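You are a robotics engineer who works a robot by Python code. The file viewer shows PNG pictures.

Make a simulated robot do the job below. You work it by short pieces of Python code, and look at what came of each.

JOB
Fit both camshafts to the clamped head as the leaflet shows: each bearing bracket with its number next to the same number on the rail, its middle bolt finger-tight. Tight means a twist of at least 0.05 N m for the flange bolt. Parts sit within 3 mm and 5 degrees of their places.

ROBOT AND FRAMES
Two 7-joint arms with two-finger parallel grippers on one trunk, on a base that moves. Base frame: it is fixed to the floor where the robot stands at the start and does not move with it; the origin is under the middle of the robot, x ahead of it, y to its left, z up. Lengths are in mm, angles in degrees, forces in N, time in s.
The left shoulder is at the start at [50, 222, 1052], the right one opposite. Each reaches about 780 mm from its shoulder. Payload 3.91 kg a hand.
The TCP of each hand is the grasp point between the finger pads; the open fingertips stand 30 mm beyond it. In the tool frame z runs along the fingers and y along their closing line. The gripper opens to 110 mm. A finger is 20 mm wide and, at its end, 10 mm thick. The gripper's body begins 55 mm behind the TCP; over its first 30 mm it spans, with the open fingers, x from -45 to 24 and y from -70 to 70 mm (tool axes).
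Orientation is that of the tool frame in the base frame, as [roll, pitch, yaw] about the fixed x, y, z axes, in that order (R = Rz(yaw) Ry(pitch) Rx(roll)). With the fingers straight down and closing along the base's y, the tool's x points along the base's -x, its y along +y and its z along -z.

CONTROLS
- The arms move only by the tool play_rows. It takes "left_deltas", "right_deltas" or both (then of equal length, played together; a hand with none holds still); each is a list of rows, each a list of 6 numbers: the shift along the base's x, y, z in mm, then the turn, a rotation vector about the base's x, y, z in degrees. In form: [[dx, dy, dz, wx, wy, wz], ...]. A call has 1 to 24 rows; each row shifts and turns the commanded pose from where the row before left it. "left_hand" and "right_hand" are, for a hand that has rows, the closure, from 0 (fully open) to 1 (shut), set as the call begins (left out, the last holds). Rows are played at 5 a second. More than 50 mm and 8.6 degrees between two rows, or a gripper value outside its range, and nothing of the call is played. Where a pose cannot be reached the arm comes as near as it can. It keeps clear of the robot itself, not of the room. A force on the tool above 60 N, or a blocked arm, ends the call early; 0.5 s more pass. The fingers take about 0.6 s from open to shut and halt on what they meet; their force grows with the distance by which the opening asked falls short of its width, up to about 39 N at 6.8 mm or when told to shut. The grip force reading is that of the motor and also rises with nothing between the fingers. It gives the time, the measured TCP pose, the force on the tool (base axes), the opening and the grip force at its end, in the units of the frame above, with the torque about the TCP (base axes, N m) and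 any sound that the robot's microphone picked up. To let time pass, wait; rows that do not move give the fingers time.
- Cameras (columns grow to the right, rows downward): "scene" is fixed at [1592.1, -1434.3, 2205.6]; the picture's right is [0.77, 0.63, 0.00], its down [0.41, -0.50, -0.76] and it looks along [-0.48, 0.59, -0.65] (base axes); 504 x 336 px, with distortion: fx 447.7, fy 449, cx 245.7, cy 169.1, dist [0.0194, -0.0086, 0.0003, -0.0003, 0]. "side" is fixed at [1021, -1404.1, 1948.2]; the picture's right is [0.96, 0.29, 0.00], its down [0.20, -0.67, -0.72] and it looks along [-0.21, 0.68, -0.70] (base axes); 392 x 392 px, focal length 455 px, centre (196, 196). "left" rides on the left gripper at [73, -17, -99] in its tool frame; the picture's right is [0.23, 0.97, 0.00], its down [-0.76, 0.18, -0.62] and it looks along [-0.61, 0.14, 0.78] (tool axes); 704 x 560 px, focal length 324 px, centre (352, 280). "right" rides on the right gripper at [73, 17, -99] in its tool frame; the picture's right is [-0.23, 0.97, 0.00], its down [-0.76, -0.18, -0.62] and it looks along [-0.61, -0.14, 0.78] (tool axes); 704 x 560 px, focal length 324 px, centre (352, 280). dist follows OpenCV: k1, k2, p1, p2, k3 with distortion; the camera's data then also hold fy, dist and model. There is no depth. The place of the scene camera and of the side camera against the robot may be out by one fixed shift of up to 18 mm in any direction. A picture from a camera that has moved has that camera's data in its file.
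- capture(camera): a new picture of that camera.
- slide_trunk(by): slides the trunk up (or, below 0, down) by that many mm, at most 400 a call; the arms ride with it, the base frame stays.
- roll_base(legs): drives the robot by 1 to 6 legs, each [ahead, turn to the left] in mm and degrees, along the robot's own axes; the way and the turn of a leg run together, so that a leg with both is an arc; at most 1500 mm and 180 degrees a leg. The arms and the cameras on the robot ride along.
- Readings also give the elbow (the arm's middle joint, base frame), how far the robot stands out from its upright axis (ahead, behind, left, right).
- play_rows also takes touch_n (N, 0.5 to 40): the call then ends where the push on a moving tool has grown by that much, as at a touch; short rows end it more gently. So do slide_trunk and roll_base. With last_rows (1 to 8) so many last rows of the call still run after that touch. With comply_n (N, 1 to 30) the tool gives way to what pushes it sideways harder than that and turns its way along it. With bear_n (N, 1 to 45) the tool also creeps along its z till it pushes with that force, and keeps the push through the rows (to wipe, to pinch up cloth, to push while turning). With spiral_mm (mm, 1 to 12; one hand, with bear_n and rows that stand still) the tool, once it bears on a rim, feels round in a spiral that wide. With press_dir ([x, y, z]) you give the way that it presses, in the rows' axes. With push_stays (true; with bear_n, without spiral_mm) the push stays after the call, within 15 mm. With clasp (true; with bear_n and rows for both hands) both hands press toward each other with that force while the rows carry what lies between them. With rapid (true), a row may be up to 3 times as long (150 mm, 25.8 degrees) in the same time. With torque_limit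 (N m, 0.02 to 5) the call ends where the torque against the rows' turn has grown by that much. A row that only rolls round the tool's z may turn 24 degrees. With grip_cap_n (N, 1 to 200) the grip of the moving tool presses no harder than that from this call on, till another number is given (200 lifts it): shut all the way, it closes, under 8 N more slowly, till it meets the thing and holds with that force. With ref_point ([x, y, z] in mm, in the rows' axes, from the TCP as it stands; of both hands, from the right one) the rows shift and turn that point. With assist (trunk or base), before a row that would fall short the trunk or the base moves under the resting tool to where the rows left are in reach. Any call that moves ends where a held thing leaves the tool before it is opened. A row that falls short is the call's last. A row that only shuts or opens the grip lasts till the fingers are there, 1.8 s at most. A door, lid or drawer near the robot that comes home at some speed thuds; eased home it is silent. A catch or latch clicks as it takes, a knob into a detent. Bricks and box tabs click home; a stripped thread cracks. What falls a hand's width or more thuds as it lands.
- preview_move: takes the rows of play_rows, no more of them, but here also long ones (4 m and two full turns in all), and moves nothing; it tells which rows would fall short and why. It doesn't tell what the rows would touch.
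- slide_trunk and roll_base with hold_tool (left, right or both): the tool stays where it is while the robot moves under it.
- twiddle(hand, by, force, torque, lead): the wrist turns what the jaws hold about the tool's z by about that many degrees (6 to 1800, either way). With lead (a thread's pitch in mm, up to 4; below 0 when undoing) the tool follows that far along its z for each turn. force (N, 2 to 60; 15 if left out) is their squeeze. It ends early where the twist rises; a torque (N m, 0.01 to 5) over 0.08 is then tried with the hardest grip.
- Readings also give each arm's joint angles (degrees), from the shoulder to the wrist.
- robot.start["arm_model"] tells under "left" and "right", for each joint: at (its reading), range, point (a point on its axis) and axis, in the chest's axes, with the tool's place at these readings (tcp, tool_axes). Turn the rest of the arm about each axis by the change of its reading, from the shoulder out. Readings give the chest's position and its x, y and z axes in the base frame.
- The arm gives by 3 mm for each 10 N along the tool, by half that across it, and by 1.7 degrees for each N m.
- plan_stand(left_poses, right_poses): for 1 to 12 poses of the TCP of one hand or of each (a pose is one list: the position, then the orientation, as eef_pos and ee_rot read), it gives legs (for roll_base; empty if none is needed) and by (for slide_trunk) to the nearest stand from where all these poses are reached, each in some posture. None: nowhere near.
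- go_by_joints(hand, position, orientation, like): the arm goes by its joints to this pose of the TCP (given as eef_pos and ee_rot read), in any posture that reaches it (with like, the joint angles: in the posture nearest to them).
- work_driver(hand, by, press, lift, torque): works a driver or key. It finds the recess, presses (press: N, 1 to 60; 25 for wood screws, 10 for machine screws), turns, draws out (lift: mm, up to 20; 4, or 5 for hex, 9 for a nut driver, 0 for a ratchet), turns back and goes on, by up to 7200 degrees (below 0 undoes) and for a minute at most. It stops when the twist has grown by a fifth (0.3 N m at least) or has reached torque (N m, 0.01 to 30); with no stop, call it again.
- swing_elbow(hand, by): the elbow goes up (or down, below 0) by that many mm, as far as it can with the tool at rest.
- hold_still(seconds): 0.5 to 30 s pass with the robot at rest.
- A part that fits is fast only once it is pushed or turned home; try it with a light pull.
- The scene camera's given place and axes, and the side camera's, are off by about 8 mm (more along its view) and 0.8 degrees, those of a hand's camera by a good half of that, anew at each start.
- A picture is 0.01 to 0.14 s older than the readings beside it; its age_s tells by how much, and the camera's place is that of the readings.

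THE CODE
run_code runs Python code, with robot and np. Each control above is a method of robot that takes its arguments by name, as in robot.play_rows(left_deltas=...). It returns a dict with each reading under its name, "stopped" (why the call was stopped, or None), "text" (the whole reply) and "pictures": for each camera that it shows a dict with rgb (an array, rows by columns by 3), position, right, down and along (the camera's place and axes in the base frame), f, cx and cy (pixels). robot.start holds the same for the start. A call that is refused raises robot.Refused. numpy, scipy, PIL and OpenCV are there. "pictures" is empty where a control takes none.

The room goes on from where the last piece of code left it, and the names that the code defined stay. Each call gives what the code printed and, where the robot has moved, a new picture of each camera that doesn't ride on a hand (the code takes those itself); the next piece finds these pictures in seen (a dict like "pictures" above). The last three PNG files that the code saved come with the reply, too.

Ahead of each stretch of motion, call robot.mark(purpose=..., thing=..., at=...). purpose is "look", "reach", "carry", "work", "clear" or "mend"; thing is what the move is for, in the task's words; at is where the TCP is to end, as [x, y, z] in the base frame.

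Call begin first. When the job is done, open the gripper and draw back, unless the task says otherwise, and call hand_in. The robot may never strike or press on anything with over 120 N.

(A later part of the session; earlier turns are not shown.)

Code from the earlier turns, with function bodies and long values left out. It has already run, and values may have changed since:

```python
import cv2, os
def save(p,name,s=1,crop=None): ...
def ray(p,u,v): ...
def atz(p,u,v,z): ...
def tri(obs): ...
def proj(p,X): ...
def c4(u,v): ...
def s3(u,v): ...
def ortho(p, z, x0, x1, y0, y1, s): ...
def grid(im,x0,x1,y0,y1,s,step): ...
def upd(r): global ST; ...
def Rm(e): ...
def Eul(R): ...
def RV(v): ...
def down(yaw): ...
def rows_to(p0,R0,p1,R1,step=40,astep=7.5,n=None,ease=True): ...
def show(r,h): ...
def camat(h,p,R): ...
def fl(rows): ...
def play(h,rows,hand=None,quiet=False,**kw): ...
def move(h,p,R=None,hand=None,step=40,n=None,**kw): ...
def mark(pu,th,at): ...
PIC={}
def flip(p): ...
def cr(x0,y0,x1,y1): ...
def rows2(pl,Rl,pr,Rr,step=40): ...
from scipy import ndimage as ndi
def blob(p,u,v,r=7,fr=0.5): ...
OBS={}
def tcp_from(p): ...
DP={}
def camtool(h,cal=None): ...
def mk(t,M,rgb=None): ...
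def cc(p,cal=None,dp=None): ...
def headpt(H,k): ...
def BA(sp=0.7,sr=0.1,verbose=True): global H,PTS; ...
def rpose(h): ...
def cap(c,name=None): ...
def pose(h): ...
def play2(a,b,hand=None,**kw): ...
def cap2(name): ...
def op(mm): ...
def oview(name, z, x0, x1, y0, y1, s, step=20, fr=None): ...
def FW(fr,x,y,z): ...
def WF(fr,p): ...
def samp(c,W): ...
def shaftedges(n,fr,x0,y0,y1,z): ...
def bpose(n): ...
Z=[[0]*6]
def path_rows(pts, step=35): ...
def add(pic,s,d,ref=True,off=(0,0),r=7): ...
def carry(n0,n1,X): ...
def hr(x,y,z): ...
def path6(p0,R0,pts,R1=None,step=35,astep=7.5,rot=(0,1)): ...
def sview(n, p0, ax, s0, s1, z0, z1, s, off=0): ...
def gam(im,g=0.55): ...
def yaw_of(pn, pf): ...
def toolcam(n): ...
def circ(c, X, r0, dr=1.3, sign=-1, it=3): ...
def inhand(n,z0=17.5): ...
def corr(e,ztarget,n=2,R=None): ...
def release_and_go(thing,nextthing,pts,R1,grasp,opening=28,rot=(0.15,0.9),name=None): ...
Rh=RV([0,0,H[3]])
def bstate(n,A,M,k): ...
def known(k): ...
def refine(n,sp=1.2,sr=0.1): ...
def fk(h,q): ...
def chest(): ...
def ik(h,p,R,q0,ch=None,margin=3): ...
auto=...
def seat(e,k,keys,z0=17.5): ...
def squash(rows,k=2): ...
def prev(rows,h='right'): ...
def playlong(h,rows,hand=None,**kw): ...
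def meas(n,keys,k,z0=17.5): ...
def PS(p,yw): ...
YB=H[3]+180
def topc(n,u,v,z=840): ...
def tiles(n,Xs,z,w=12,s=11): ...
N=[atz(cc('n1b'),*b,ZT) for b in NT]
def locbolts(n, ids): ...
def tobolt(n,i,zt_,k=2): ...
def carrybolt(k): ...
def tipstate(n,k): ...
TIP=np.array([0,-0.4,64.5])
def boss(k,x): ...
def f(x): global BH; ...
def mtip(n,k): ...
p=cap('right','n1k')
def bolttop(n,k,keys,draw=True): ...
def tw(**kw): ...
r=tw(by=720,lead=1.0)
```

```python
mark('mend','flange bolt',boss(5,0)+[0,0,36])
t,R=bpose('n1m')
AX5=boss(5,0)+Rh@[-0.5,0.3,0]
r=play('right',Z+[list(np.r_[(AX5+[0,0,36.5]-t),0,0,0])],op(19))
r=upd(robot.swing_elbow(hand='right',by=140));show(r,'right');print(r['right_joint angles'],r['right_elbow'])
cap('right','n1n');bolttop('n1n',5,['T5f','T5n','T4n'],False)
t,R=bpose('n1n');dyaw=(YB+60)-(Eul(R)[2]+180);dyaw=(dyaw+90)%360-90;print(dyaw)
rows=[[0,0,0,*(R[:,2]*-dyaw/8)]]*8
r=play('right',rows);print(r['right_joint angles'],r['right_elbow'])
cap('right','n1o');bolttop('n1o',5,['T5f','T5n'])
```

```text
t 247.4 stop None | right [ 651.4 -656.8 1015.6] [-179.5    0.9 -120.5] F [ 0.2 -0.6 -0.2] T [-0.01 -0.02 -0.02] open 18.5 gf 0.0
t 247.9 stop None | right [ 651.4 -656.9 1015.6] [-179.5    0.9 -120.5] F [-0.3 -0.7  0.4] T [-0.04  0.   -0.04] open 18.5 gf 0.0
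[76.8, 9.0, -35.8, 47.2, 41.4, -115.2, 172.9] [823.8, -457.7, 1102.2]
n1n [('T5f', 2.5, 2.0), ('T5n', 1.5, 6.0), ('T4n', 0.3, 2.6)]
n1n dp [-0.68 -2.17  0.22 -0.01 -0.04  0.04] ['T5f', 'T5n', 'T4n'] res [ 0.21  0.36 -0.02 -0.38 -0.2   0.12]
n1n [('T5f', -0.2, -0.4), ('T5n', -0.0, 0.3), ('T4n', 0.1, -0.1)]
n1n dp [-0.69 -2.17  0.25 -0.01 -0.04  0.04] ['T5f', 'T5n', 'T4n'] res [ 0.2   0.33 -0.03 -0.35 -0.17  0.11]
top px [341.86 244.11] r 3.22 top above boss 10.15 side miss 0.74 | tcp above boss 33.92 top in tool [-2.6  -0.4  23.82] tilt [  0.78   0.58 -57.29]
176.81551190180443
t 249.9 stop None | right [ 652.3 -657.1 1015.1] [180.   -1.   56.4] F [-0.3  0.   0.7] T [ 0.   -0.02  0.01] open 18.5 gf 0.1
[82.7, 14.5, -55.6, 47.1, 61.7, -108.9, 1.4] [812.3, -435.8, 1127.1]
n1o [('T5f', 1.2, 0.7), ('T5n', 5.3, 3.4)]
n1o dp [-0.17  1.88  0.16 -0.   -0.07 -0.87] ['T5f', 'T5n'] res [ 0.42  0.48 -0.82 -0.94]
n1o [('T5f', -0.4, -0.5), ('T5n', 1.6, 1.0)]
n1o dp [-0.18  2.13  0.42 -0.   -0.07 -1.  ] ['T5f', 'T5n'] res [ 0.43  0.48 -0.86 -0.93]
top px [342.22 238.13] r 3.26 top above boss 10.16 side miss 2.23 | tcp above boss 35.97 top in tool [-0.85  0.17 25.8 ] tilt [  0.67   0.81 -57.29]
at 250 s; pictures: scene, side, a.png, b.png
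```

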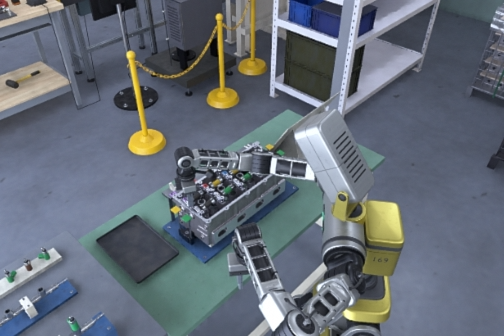

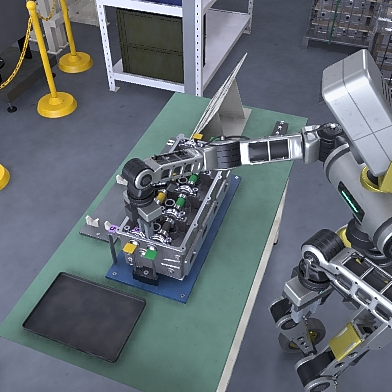

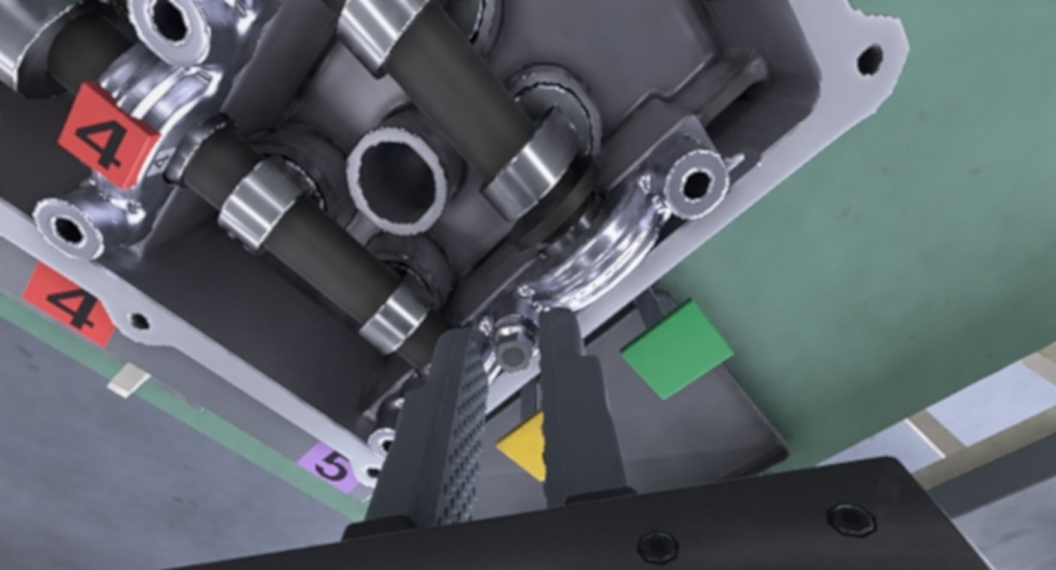

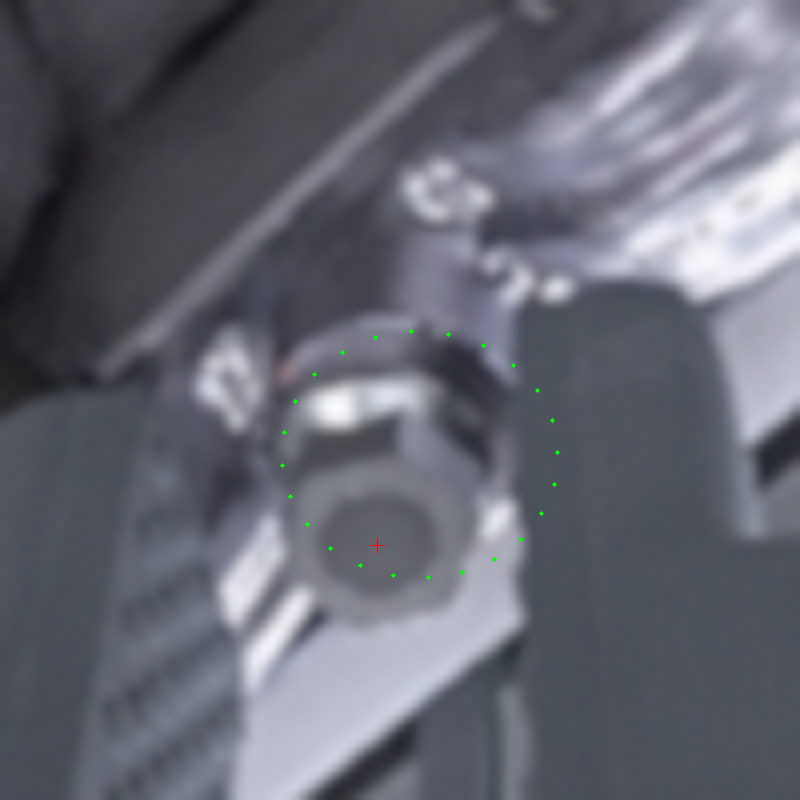

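```python
OBS.pop(('n1o','T5n'));DP.pop('n1o');K5=['T5f','T4n','RN4','RF5']
hgt,b=bolttop('n1o',5,K5,False)
r=upd(robot.swing_elbow(hand='right',by=130));show(r,'right');print(r['right_joint angles'],r['right_elbow'])
cap('right','n1p');hgt,b=bolttop('n1p',5,K5)
obs=[]
for n,uv in[('n1n',(341.86,244.11)),('n1o',(342.22,238.13))]: obs.append((cc(n),*uv))
X,res=tri(obs);print('top by two views',Rh.T@(X-boss(5,0)),res)
```

```text
n1o [('T5f', 1.2, 0.7), ('T4n', -1.5, 0.7), ('RN4', 1.6, 2.0), ('RF5', 3.8, 1.8)]
n1o dp [-0.12  0.45 -1.29  0.03  0.04  0.05] ['T5f', 'T4n', 'RN4', 'RF5'] res [ 0.84  0.8   0.64  0.51 -2.09 -0.67 -0.53 -0.75]
n1o [('T5f', -0.8, -0.8), ('T4n', -0.6, -0.5), ('RN4', 2.1, 0.7), ('RF5', 0.5, 0.7)]
n1o dp [-0.12  0.46 -1.29  0.03  0.04  0.05] ['T5f', 'T4n', 'RN4', 'RF5'] res [ 0.84  0.8   0.64  0.5  -2.07 -0.66 -0.53 -0.74]
top px [342.24 238.13] r 3.21 top above boss 10.19 side miss 0.93 | tcp above boss 34.26 top in tool [ 0.15  0.47 24.08] tilt [  0.54   0.84 -57.29]
t 252.2 stop None | right [ 651.8 -657.8 1015.9] [179.5  -0.9  56.2] F [-0.1 -0.5 -0.1] T [ 0.01 -0.01  0.01] open 18.5 gf 0.2
[112.7, 10.9, -138.4, 47.1, 137.4, -78.7, -3.5] [832.7, -439.4, 1250.1]
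n1p [('T5f', -0.7, 4.9), ('T4n', 3.4, 5.0), ('RN4', 5.2, 4.7), ('RF5', -0.2, 7.4)]
n1p dp [ 1.13  1.64 -0.17  0.03  0.03 -0.03] ['T5f', 'T4n', 'RN4', 'RF5'] res [ 0.97  0.82  0.55  0.34 -2.19 -0.68 -0.51 -0.56]
n1p [('T5f', -1.0, -0.8), ('T4n', -0.5, -0.4), ('RN4', 2.2, 0.7), ('RF5', 0.5, 0.6)]
n1p dp [ 1.13  1.64 -0.17  0.03  0.03 -0.03] ['T5f', 'T4n', 'RN4', 'RF5'] res [ 0.99  0.8   0.55  0.35 -2.19 -0.69 -0.52 -0.55]
top px [339.64 238.26] r 3.23 top above boss 10.23 side miss 1.06 | tcp above boss 33.75 top in tool [ 0.66 -0.55 23.52] tilt [  0.79   0.44 -57.29]
top by two views [-0.6   0.59 10.13] [0.1 0.1]
at 252 s; pictures: scene, side, a.png, b.png
```

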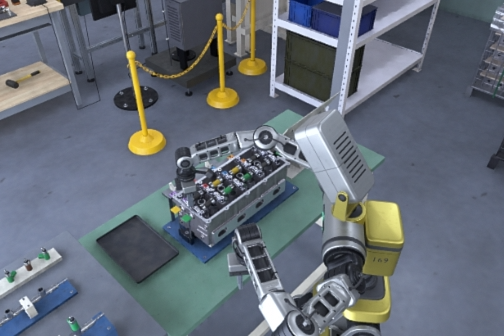

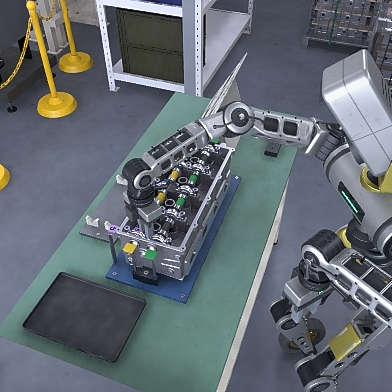

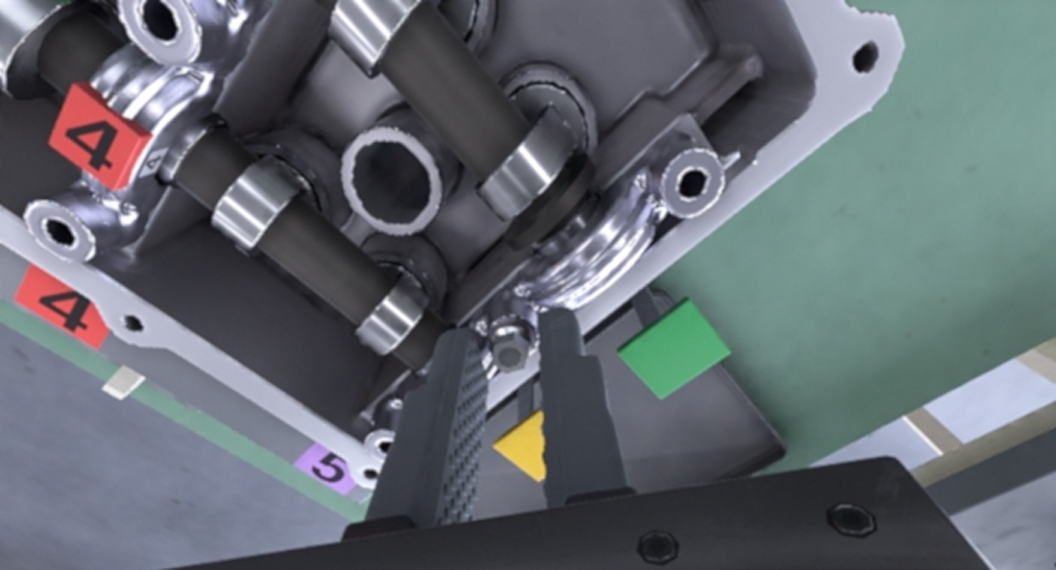

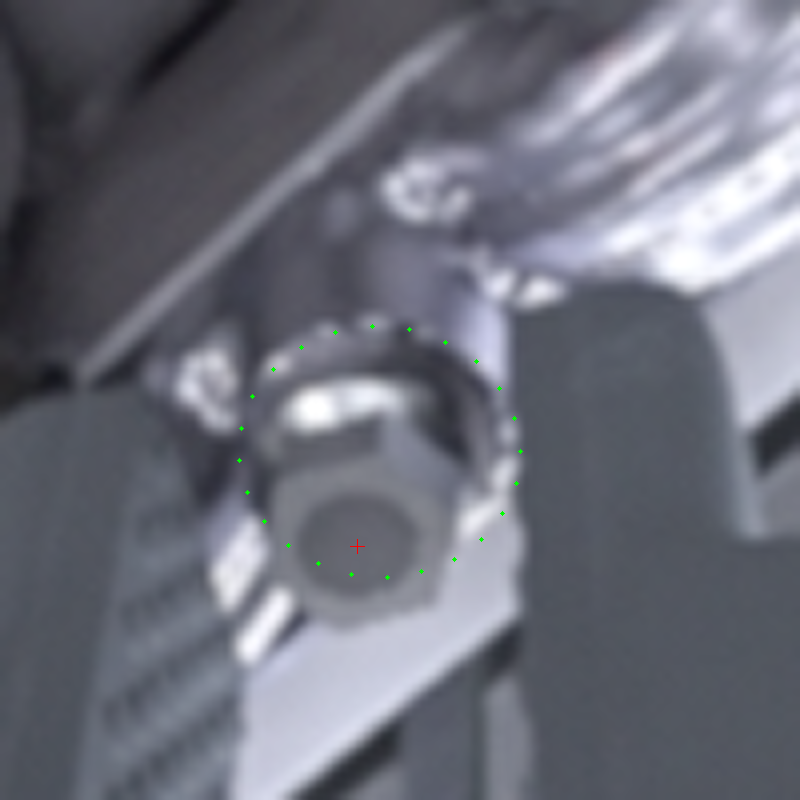

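```python
t,R=bpose('n1p');top=boss(5,0)+Rh@[-0.6,0.6,10.15]
r=play('right',rows_to(t,R,top+[0,0,25.8],down(Eul(R)[2]+180),n=2)+Z)
cap('right','n1q');hgt,b=bolttop('n1q',5,K5,False)
mark('work','flange bolt',boss(5,0)+[0,0,32.5])
r=tw(by=720,lead=2.0,torque=0.12)
K5=['T5f','T5n','T4n','T4m','T4f']
cap('right','n1r');save(PIC['n1r'],'c.png',1.5,(0,0,704,380));hgt,b=bolttop('n1r',5,K5)
```

```text
t 252.8 stop None | right [ 650.9 -655.8 1017.2] [-180.    -0.2   56.2] F [-0.5  0.1  0.9] T [0.01 0.01 0.02] open 18.5 gf 0.0
n1q [('T5f', -0.9, 2.9), ('T4n', 3.4, 2.8), ('RN4', 5.0, 2.9), ('RF5', -0.9, 5.7)]
n1q dp [0.78 1.2  0.44 0.03 0.02 0.  ] ['T5f', 'T4n', 'RN4', 'RF5'] res [ 0.77  0.9   0.58  0.42 -2.1  -0.71 -0.44 -0.66]
n1q [('T5f', -0.8, -0.9), ('T4n', -0.6, -0.4), ('RN4', 2.1, 0.7), ('RF5', 0.4, 0.7)]
n1q dp [0.78 1.2  0.44 0.03 0.02 0.  ] ['T5f', 'T4n', 'RN4', 'RF5'] res [ 0.77  0.89  0.58  0.42 -2.1  -0.71 -0.44 -0.65]
top px [341.57 236.84] r 3.19 top above boss 10.11 side miss 0.92 | tcp above boss 35.0 top in tool [ 0.38  0.21 24.89] tilt [ -0.07   0.26 -57.3 ]
t 281.6 stop None | right [ 653.  -655.4 1017.6] [-179.7    0.6   55.1] F [ 0.3 -0.2  0.5] T [0.02 0.01 0.01] open 18.2 gf 0.1
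[85.1, 17.8, -64.0, 50.7, 70.0, -105.2, 5.7] [803.9, -419.8, 1134.5] | : 1; fingers rolled: 720.0; strokes: 6
n1r [('T5f', 2.9, 2.9), ('T5n', 8.2, 6.1), ('T4n', 5.0, 2.7), ('T4m', 5.4, 5.1)]
n1r dp [-0.18  1.78 -0.29  0.03 -0.03 -0.11] ['T5f', 'T5n', 'T4n', 'T4m'] res [ 0.42  0.17 -5.18 -4.16 -0.09  0.74  0.2  -0.13]
n1r [('T5f', -0.4, -0.2), ('T4n', 0.1, -0.8), ('T4m', -0.2, 0.1)]
n1r dp [-0.18  1.77 -0.29  0.03 -0.03 -0.11] ['T5f', 'T5n', 'T4n', 'T4m'] res [ 0.42  0.16 -5.19 -4.17 -0.1   0.74  0.21 -0.12]
top px [341.55 238.47] r 3.16 top above boss 8.51 side miss 0.93 | tcp above boss 34.08 top in tool [-0.81 -0.13 25.57] tilt [ -0.29  -0.2  -57.3 ]
at 282 s; pictures: scene, side, c.png, a.png, b.png
```

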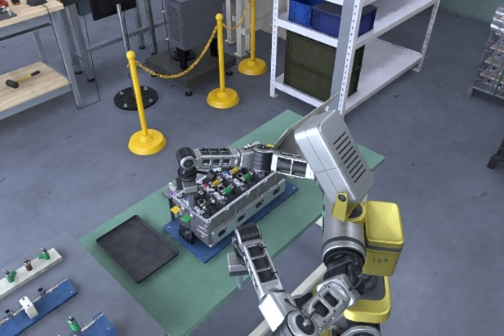

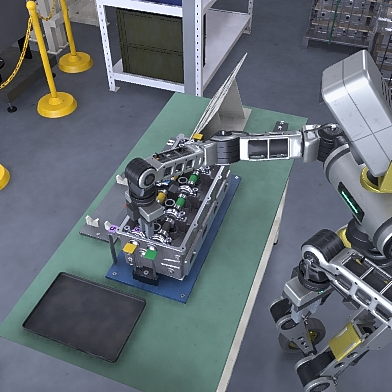

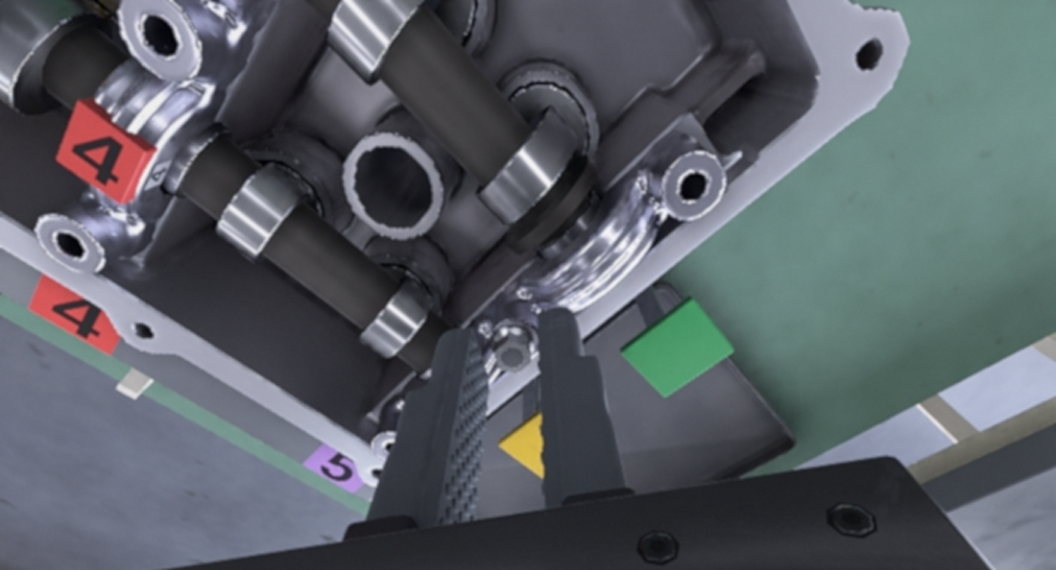

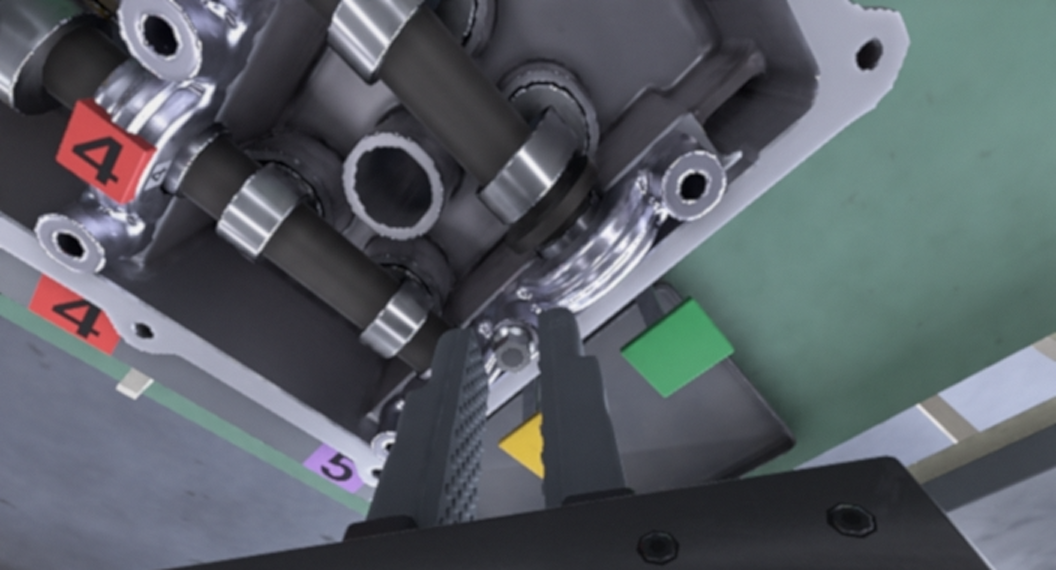

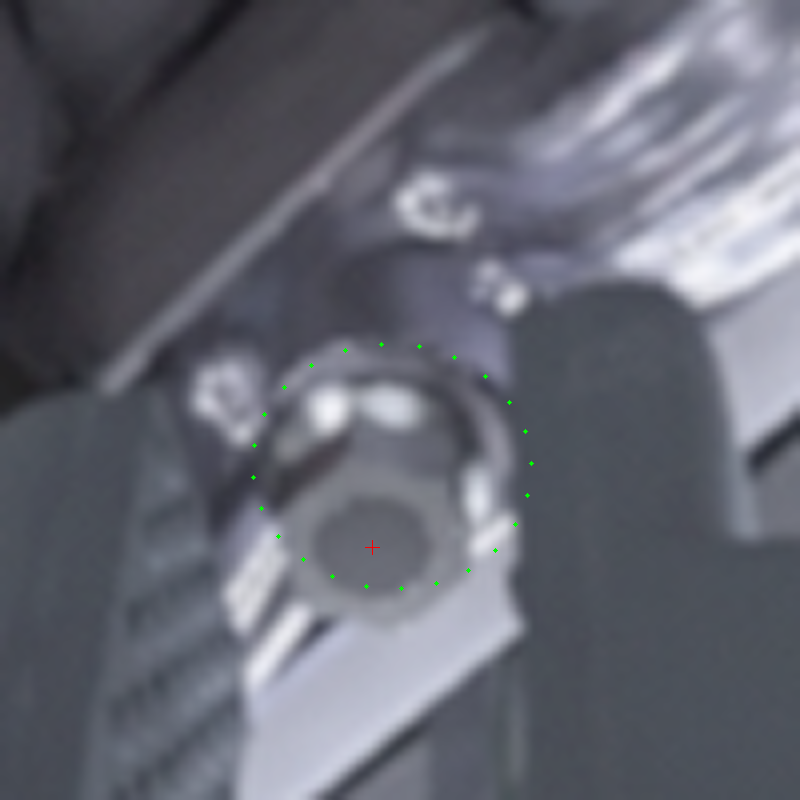

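```python
r=tw(by=1080,lead=1.0,torque=0.12);print(r['text'][-400:])
K5=['T5f','T4n','T4m','T4f']
cap('right','n1s');hgt,b=bolttop('n1s',5,K5)
```

```text
t 295.9 stop the twist at the wrist rose to the torque asked for | right [ 653.1 -655.6 1017.2] [-179.9    0.7   31.3] F [ 0.5  0.4 -1.2] T [0.03 0.   0.01] open 16.7 gf 0.0
[81.4, 15.9, -54.5, 51.1, 60.9, -108.8, 28.0] [810.4, -426.1, 1119.7] | : 1; fingers rolled: 113.0; strokes: 4; stopped: the twist at the wrist rose to the torque asked for
.0]
right_elbow: [810.4, -426.1, 1119.7]
trunk travel left (down, up): [-393.0, 89.0]
robot x, y, heading: [1247.1, -493.6, -148.4]
stands out: [638.0, 293.0, 529.0, 362.0]
chest position: [1250.8, -494.8, 1151.0]
chest axes: [[-0.8498, -0.527, 0.0], [0.527, -0.8498, 0.0], [0.0, 0.0, 1.0]]
stops so far: 1
fingers rolled: 113.0
strokes: 4
stopped: the twist at the wrist rose to the torque asked for
n1s [('T5f', -0.0, 1.7), ('T4n', 0.1, 0.7), ('T4m', 0.1, 1.4)]
n1s dp [ 0.45  0.11 -0.19  0.    0.02  0.03] ['T5f', 'T4n', 'T4m'] res [-0.06 -0.04  0.01  0.18  0.06 -0.11]
n1s [('T5f', 0.1, 0.0), ('T4n', -0.0, -0.2), ('T4m', -0.0, 0.1)]
n1s dp [ 0.45  0.11 -0.19  0.    0.02  0.03] ['T5f', 'T4n', 'T4m'] res [-0.06 -0.04  0.01  0.18  0.05 -0.11]
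top px [341.27 238.43] r 3.18 top above boss 8.97 side miss 0.54 | tcp above boss 34.04 top in tool [-0.48 -0.15 25.07] tilt [ -0.67  -0.36 -57.3 ]
at 296 s; pictures: scene, side, a.png, b.png
```

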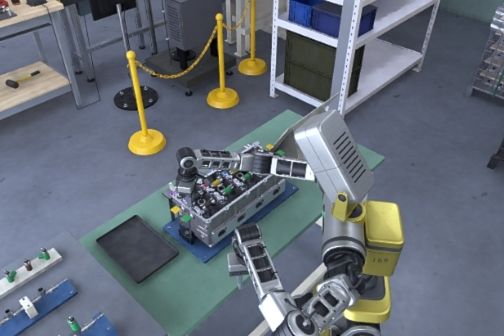

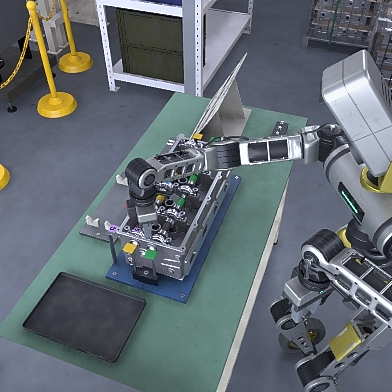

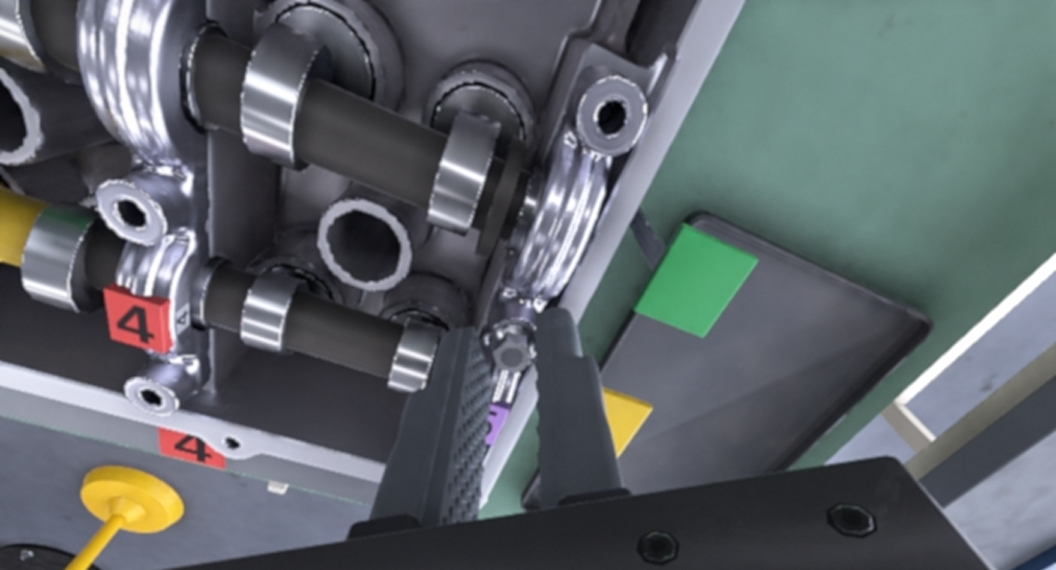

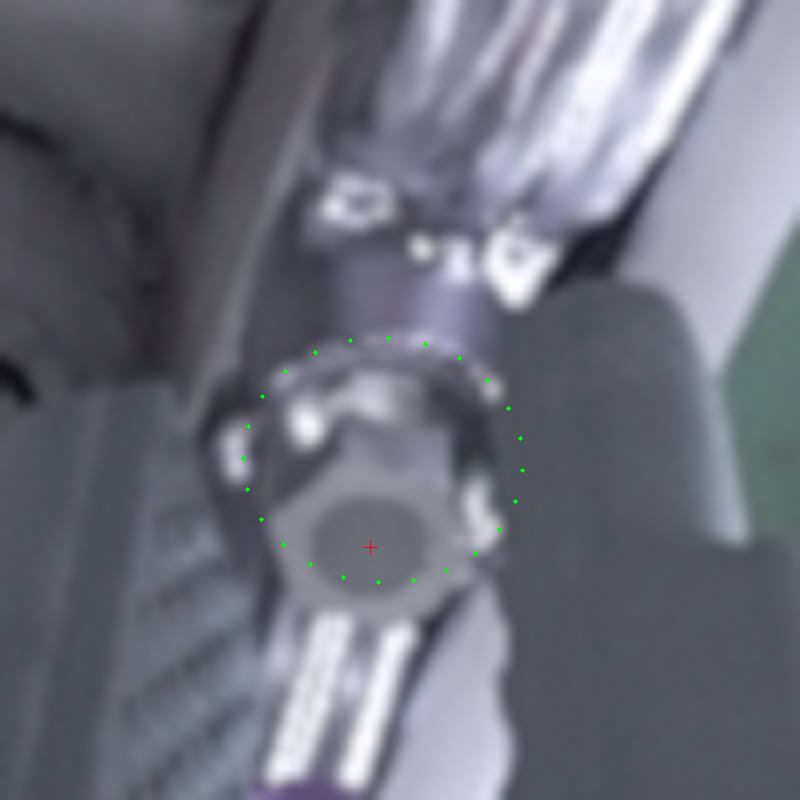

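```python
c=cc('n1d');th=np.linspace(0,2*np.pi,40,endpoint=False);U=np.stack([np.cos(th),np.sin(th),0*th],1)
ims=[]
for dz in(6.5,8):
    im=cv2.resize(gam(c['rgb'],.7)[255:315,15:145],None,fx=10,fy=10,interpolation=cv2.INTER_CUBIC)
    for i in(3,4):
        for q in proj(c,N[i]-[0,0,dz]+U*6.5): cv2.circle(im,tuple(int(v) for v in(q-[15,255])*10),2,(255,0,0),-1)
    ims.append(im)
save(np.vstack(ims),'a.png')
o,d=ray(cc('n1s'),341.27,238.43);B=boss(5,0)+Rh@[-.6,.6,0];s=((B-o)[:2]@d[:2])/(d[:2]@d[:2]);print(o+s*d-B)
```

```text
[ 0.06 -0.21  8.36]
at 296 s; pictures: a.png
```

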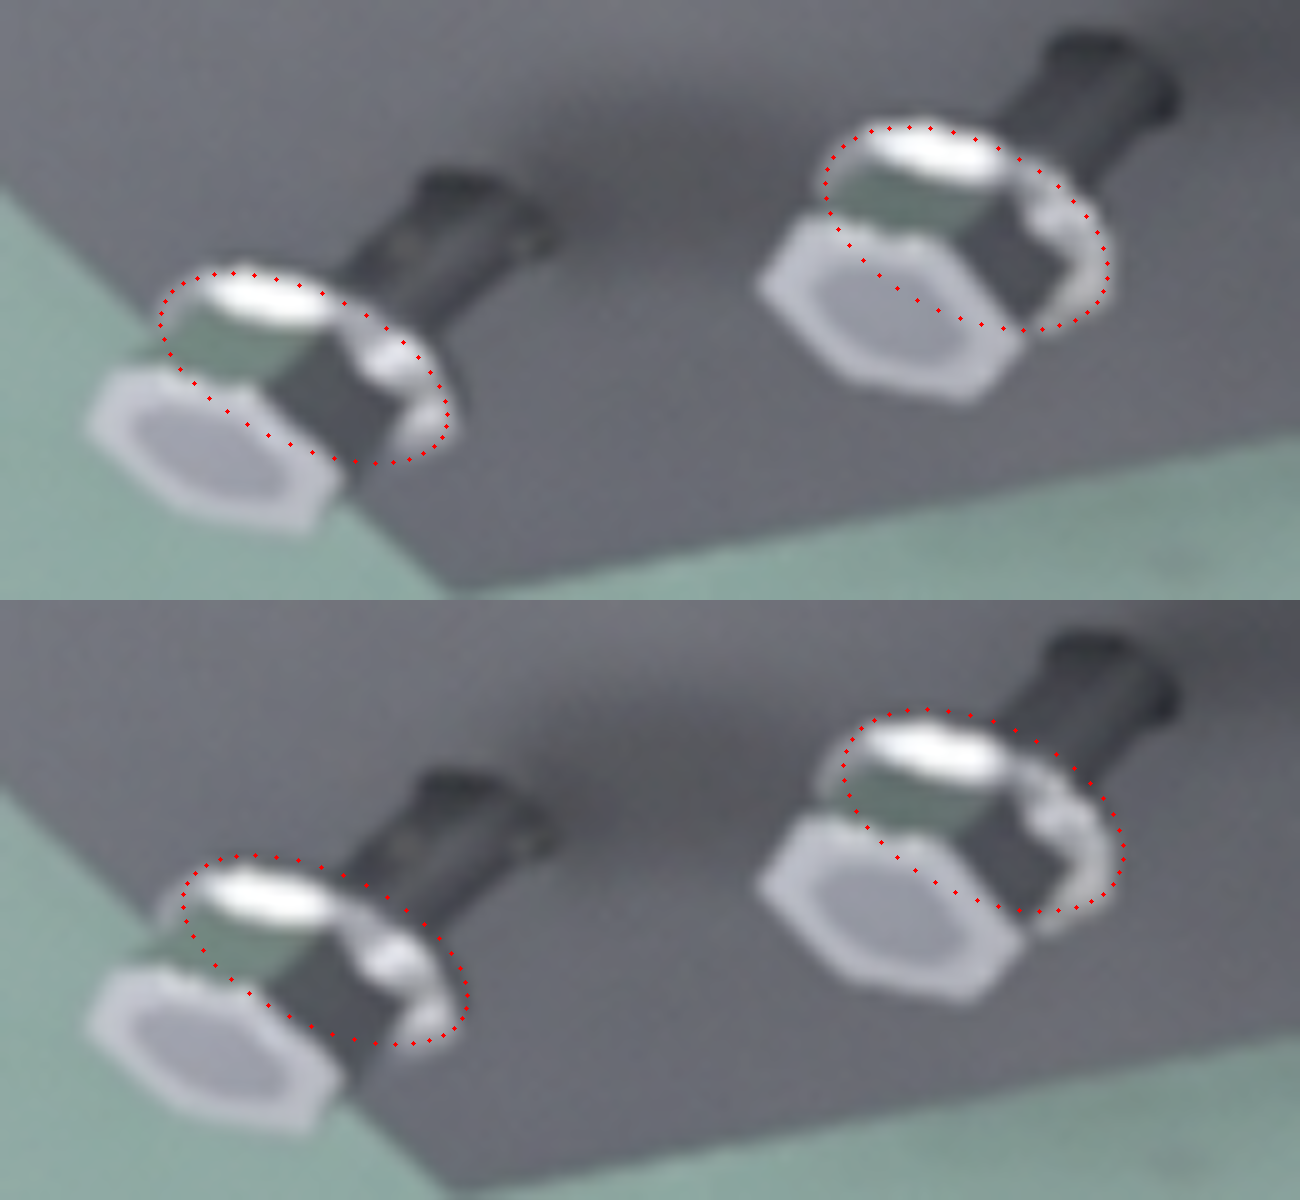

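```python
locbolts('n1f',[1,2,3,4]);o,d=ray(cc('n1f'),*blob(PIC['n1f'],341.7,182.7,r=9));s=((N[0]-o)[:2]@d[:2])/(d[:2]@d[:2]);K0=o+s*d;print('block hole',K0,N[0])
for i in range(5): PTS['R%d'%i]=N[i]+K0-N[0]
YT=YB+60
def tobolt(n,i,zt_,k=2):
    t,R=bpose(n);return rows_to(t,R,N[i]+[0,0,zt_],down(YT),n=k)
def locb(n,i):
    cap('right',n);auto(n,['R%d'%j for j in range(i)]+['PB'],8)
    b=locbolts(n,list(range(i,min(i+2,5))));return b
def gobolt(i,k_from):
    p0,R0=pose('right')
    pts=[p0+[0,0,22],p0+[25,25,42]]+([[800,-215,1050]] if k_from>2 else [[790,-200,1055]])+[[875,-95,1010],N[i]+[-8,-35,105],N[i]+[0,0,60],N[i]+[0,0,39]]
    rows=path6(p0,R0,pts,down(YT),step=40,rot=(0.1,0.85))
    if not prev(rows): return
    mark('clear','flange bolt',p0+[0,0,22]);play('right',rows[:1])
    mark('reach','flange bolt',N[i]+[0,0,25.5]);r=playlong('right',rows[1:]+Z,op(22));print(r['right_joint angles'],r['right_elbow']);return r
r=gobolt(1,5);b=locb('n2c',1);save(PIC['n2c'],'a.png',2,(0,0,704,380))
```

```text
n1f dp [ 1.7  -1.26 -1.72 -0.01 -0.    0.  ] ['N1', 'N2', 'N3', 'N4'] res [ 0.01 -0.07 -0.04  0.03  0.04 -0.07  0.01  0.04]
n1f [('PB', 0.4, 0.2)]
n1f dp [ 1.67 -1.22 -1.85  0.01 -0.01  0.01] ['N1', 'N2', 'N3', 'N4', 'PB'] res [ 0.06 -0.04 -0.03  0.05  0.02 -0.06 -0.02  0.03 -0.02 -0.05]
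bolt top in tool [  0.73 -40.76  64.8 ]
block hole [903.99  21.19 819.11] [903.96  21.11 838.8 ]
every row is in reach 23
t 296.5 stop None | right [ 653.9 -654.3 1034.3] [-179.9    0.7   31.3] F [-0.6 -0.3  0. ] T [ 0.   -0.01  0.  ] open 16.7 gf 0.0
t 301.2 stop None | right [906.9  60.3 878.3] [-180.    -0.4   56.2] F [-0.1  0.2 -0.2] T [ 0.02  0.03 -0.01] open 21.4 gf 0.0
[94.4, 141.0, -104.9, 91.0, 86.0, -78.0, -73.4] [1171.6, -43.6, 1128.9]
n2c []
n2c dp [ 1.56 -1.38 -0.16 -0.   -0.   -0.  ] ['N1', 'N2'] res [ 0.04  0.01  0.01 -0.01]
n2c []
n2c dp [ 1.56 -1.38 -0.16 -0.   -0.   -0.  ] ['N1', 'N2'] res [ 0.04  0.01  0.01 -0.01]
bolt top in tool [-0.62 -2.39 38.1 ]
at 301 s; pictures: scene, side, a.png
```

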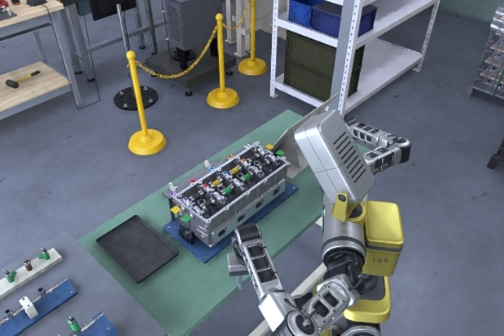

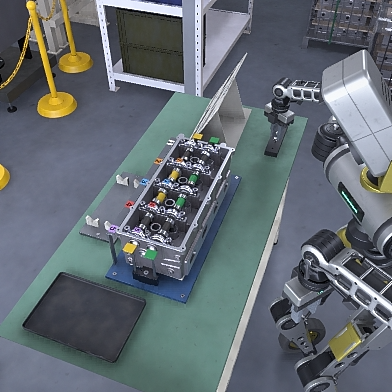

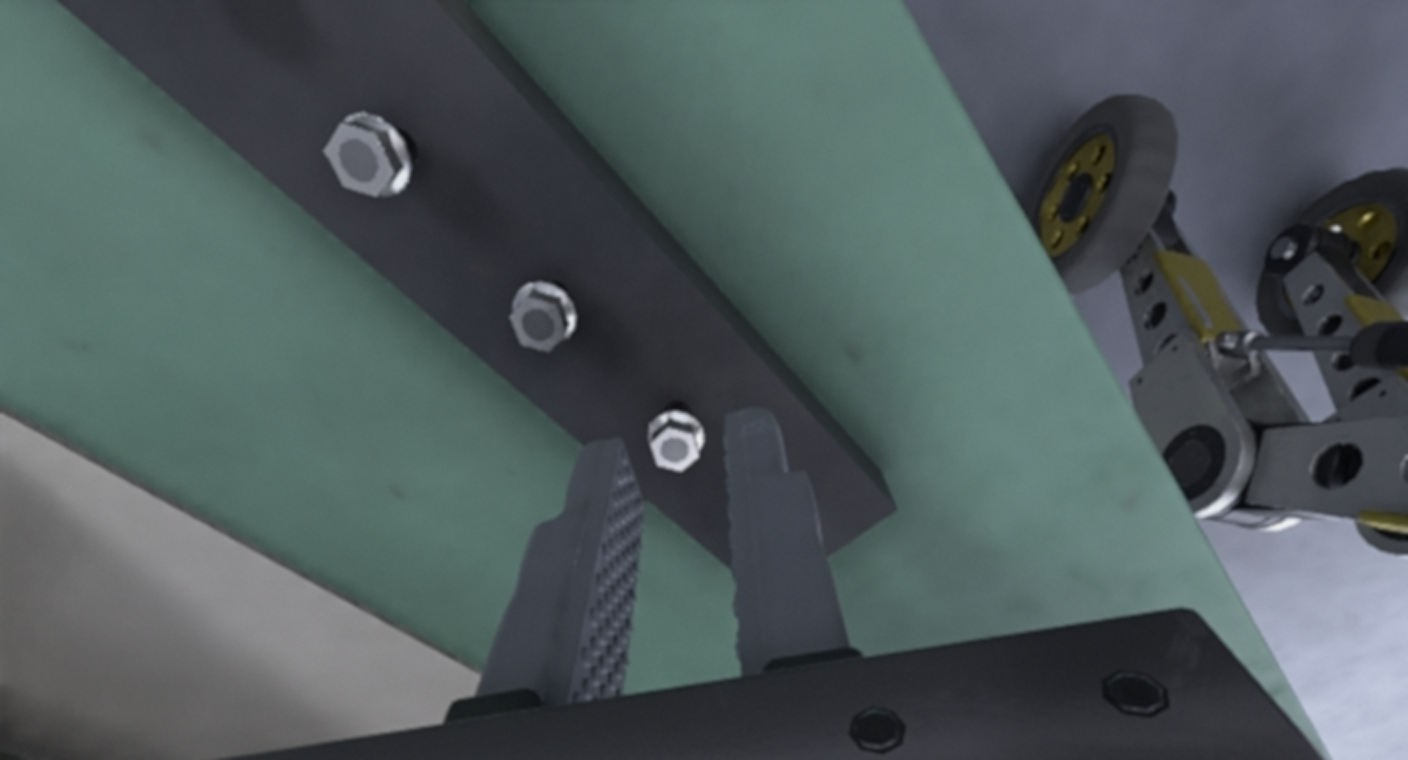

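```python
def locb(n,i,new=True):
    if new: cap('right',n)
    auto(n,['R%d'%j for j in range(i-1)],8)
    return locbolts(n,list(range(i,min(i+3,5))))
def carrybolt(k):
    T=boss(k,0)+[0,0,TIP[2]];p0,R0=pose('right')
    pts=[p0+[-5,-45,55],[865,-115,1050],[780,-205,1080]]
    if k>1: pts+=[T+[25,60,36]]
    pts+=[T+[6,6,22],T+[0,0,10]]
    rows=path6(p0,R0,pts,down(YT),step=40)
    if prev(rows): return playlong('right',rows+Z)
def pick(i,k,tag):
    r=play('right',tobolt(tag+'c',i,25.5,2)+Z);b=locb(tag+'d',i)
    if abs(b[0])>1.0 or abs(b[1]+.25)>1.0 or not 24.7<b[2]<26.3:
        rows=tobolt(tag+'d',i,25.5,1);r=play('right',[list(np.array(rows[0])*.75)]+Z);b=locb(tag+'d2',i)
    if abs(b[0])>1.3 or abs(b[1]+.25)>1.3 or not 24.4<b[2]<26.6: return None
    r=play('right',Z*2,1.0)
    if not 7<r['right_opening']<10.5: return None
    mark('carry','flange bolt',boss(k,0)+[0,0,40])
    r=play('right',[[0,0,8,0,0,0],[0,0,14,0,0,0],[0,0,18,0,0,0]]);cap('right',tag+'f')
    save(np.hstack([gam(PIC[n]['rgb'][170:270,310:380],.7) for n in['n1f',tag+'f']]),'c.png',8)
    return b
KEYS={4:['T4f','T3m','T3n'],3:['T3f','T2m','T2n'],2:['T2f','T1m','T1n'],1:['T1f','RF1','PB']}
locb('n2c',1,False)
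b=pick(1,4,'n2')
if b is not None:
    TIP=np.array([b[0],-0.4,b[2]+39]);r=carrybolt(4);print(r['right_joint angles'],r['right_elbow']);e=mtip('n2g',4)
```

```text
n2c []
n2c dp [ 1.44 -1.45 -0.55 -0.02 -0.   -0.04] ['N1', 'N2', 'N3'] res [ 0.03  0.15 -0.26  0.01  0.23 -0.13]
n2c []
n2c dp [ 1.44 -1.45 -0.55 -0.02 -0.   -0.04] ['N1', 'N2', 'N3'] res [ 0.03  0.15 -0.26  0.01  0.23 -0.13]
bolt top in tool [-0.48 -2.35 37.71]
t 302.0 stop None | right [905.1  61.1 865.1] [-179.9    0.1   56.7] F [-0.3 -0.3  0.1] T [-0.02 -0.01  0.02] open 21.4 gf 0.1
n2d []
n2d dp [ 1.38 -0.5   0.24 -0.03  0.   -0.06] ['N1', 'N2', 'N3'] res [ 0.02  0.2  -0.33  0.08  0.28 -0.23]
n2d []
n2d dp [ 1.38 -0.5   0.24 -0.03  0.   -0.06] ['N1', 'N2', 'N3'] res [ 0.02  0.2  -0.33  0.08  0.28 -0.23]
bolt top in tool [-0.14 -0.15 25.29]
t 302.8 stop None | right [904.9  61.4 865.3] [179.8   0.3  56.6] F [-0.2  1.   0.6] T [0.04 0.01 0.03] open 8.8 gf 38.8
t 303.8 stop None | right [904.3  59.7 906. ] [179.8   0.3  56.6] F [-0.3 -0.3 -0.1] T [0.04 0.01 0.01] open 8.8 gf 39.1
every row is in reach 20
t 308.3 stop None | right [ 659.  -551.3 1057.1] [-179.6    0.    56. ] F [-0.4  0.2 -0.2] T [-0.03 -0.01  0.  ] open 8.8 gf 39.0
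[97.3, 40.3, -83.3, 73.3, 91.8, -102.6, 9.2] [794.2, -303.8, 1183.7]
n2g [('T4f', 1.9, 1.3), ('T3m', 4.7, 1.8), ('T3n', 4.5, 0.5)]
n2g dp [-0.32  1.27  1.04  0.02  0.02  0.05] ['T4f', 'T3m', 'T3n'] res [ 0.   -0.16  0.07  0.05 -0.12  0.11]
n2g [('T4f', -0.0, 0.2), ('T3m', -0.0, 0.0), ('T3n', 0.1, -0.1)]
n2g dp [-0.31  1.28  1.04  0.02  0.02  0.04] ['T4f', 'T3m', 'T3n'] res [-0.   -0.15  0.06  0.03 -0.1   0.12]
tip rel. hole [-0.22  1.6  10.73] tilt [ -0.25   0.2  -57.3 ]
at 308 s; pictures: scene, side, c.png, a.png, b.png
```

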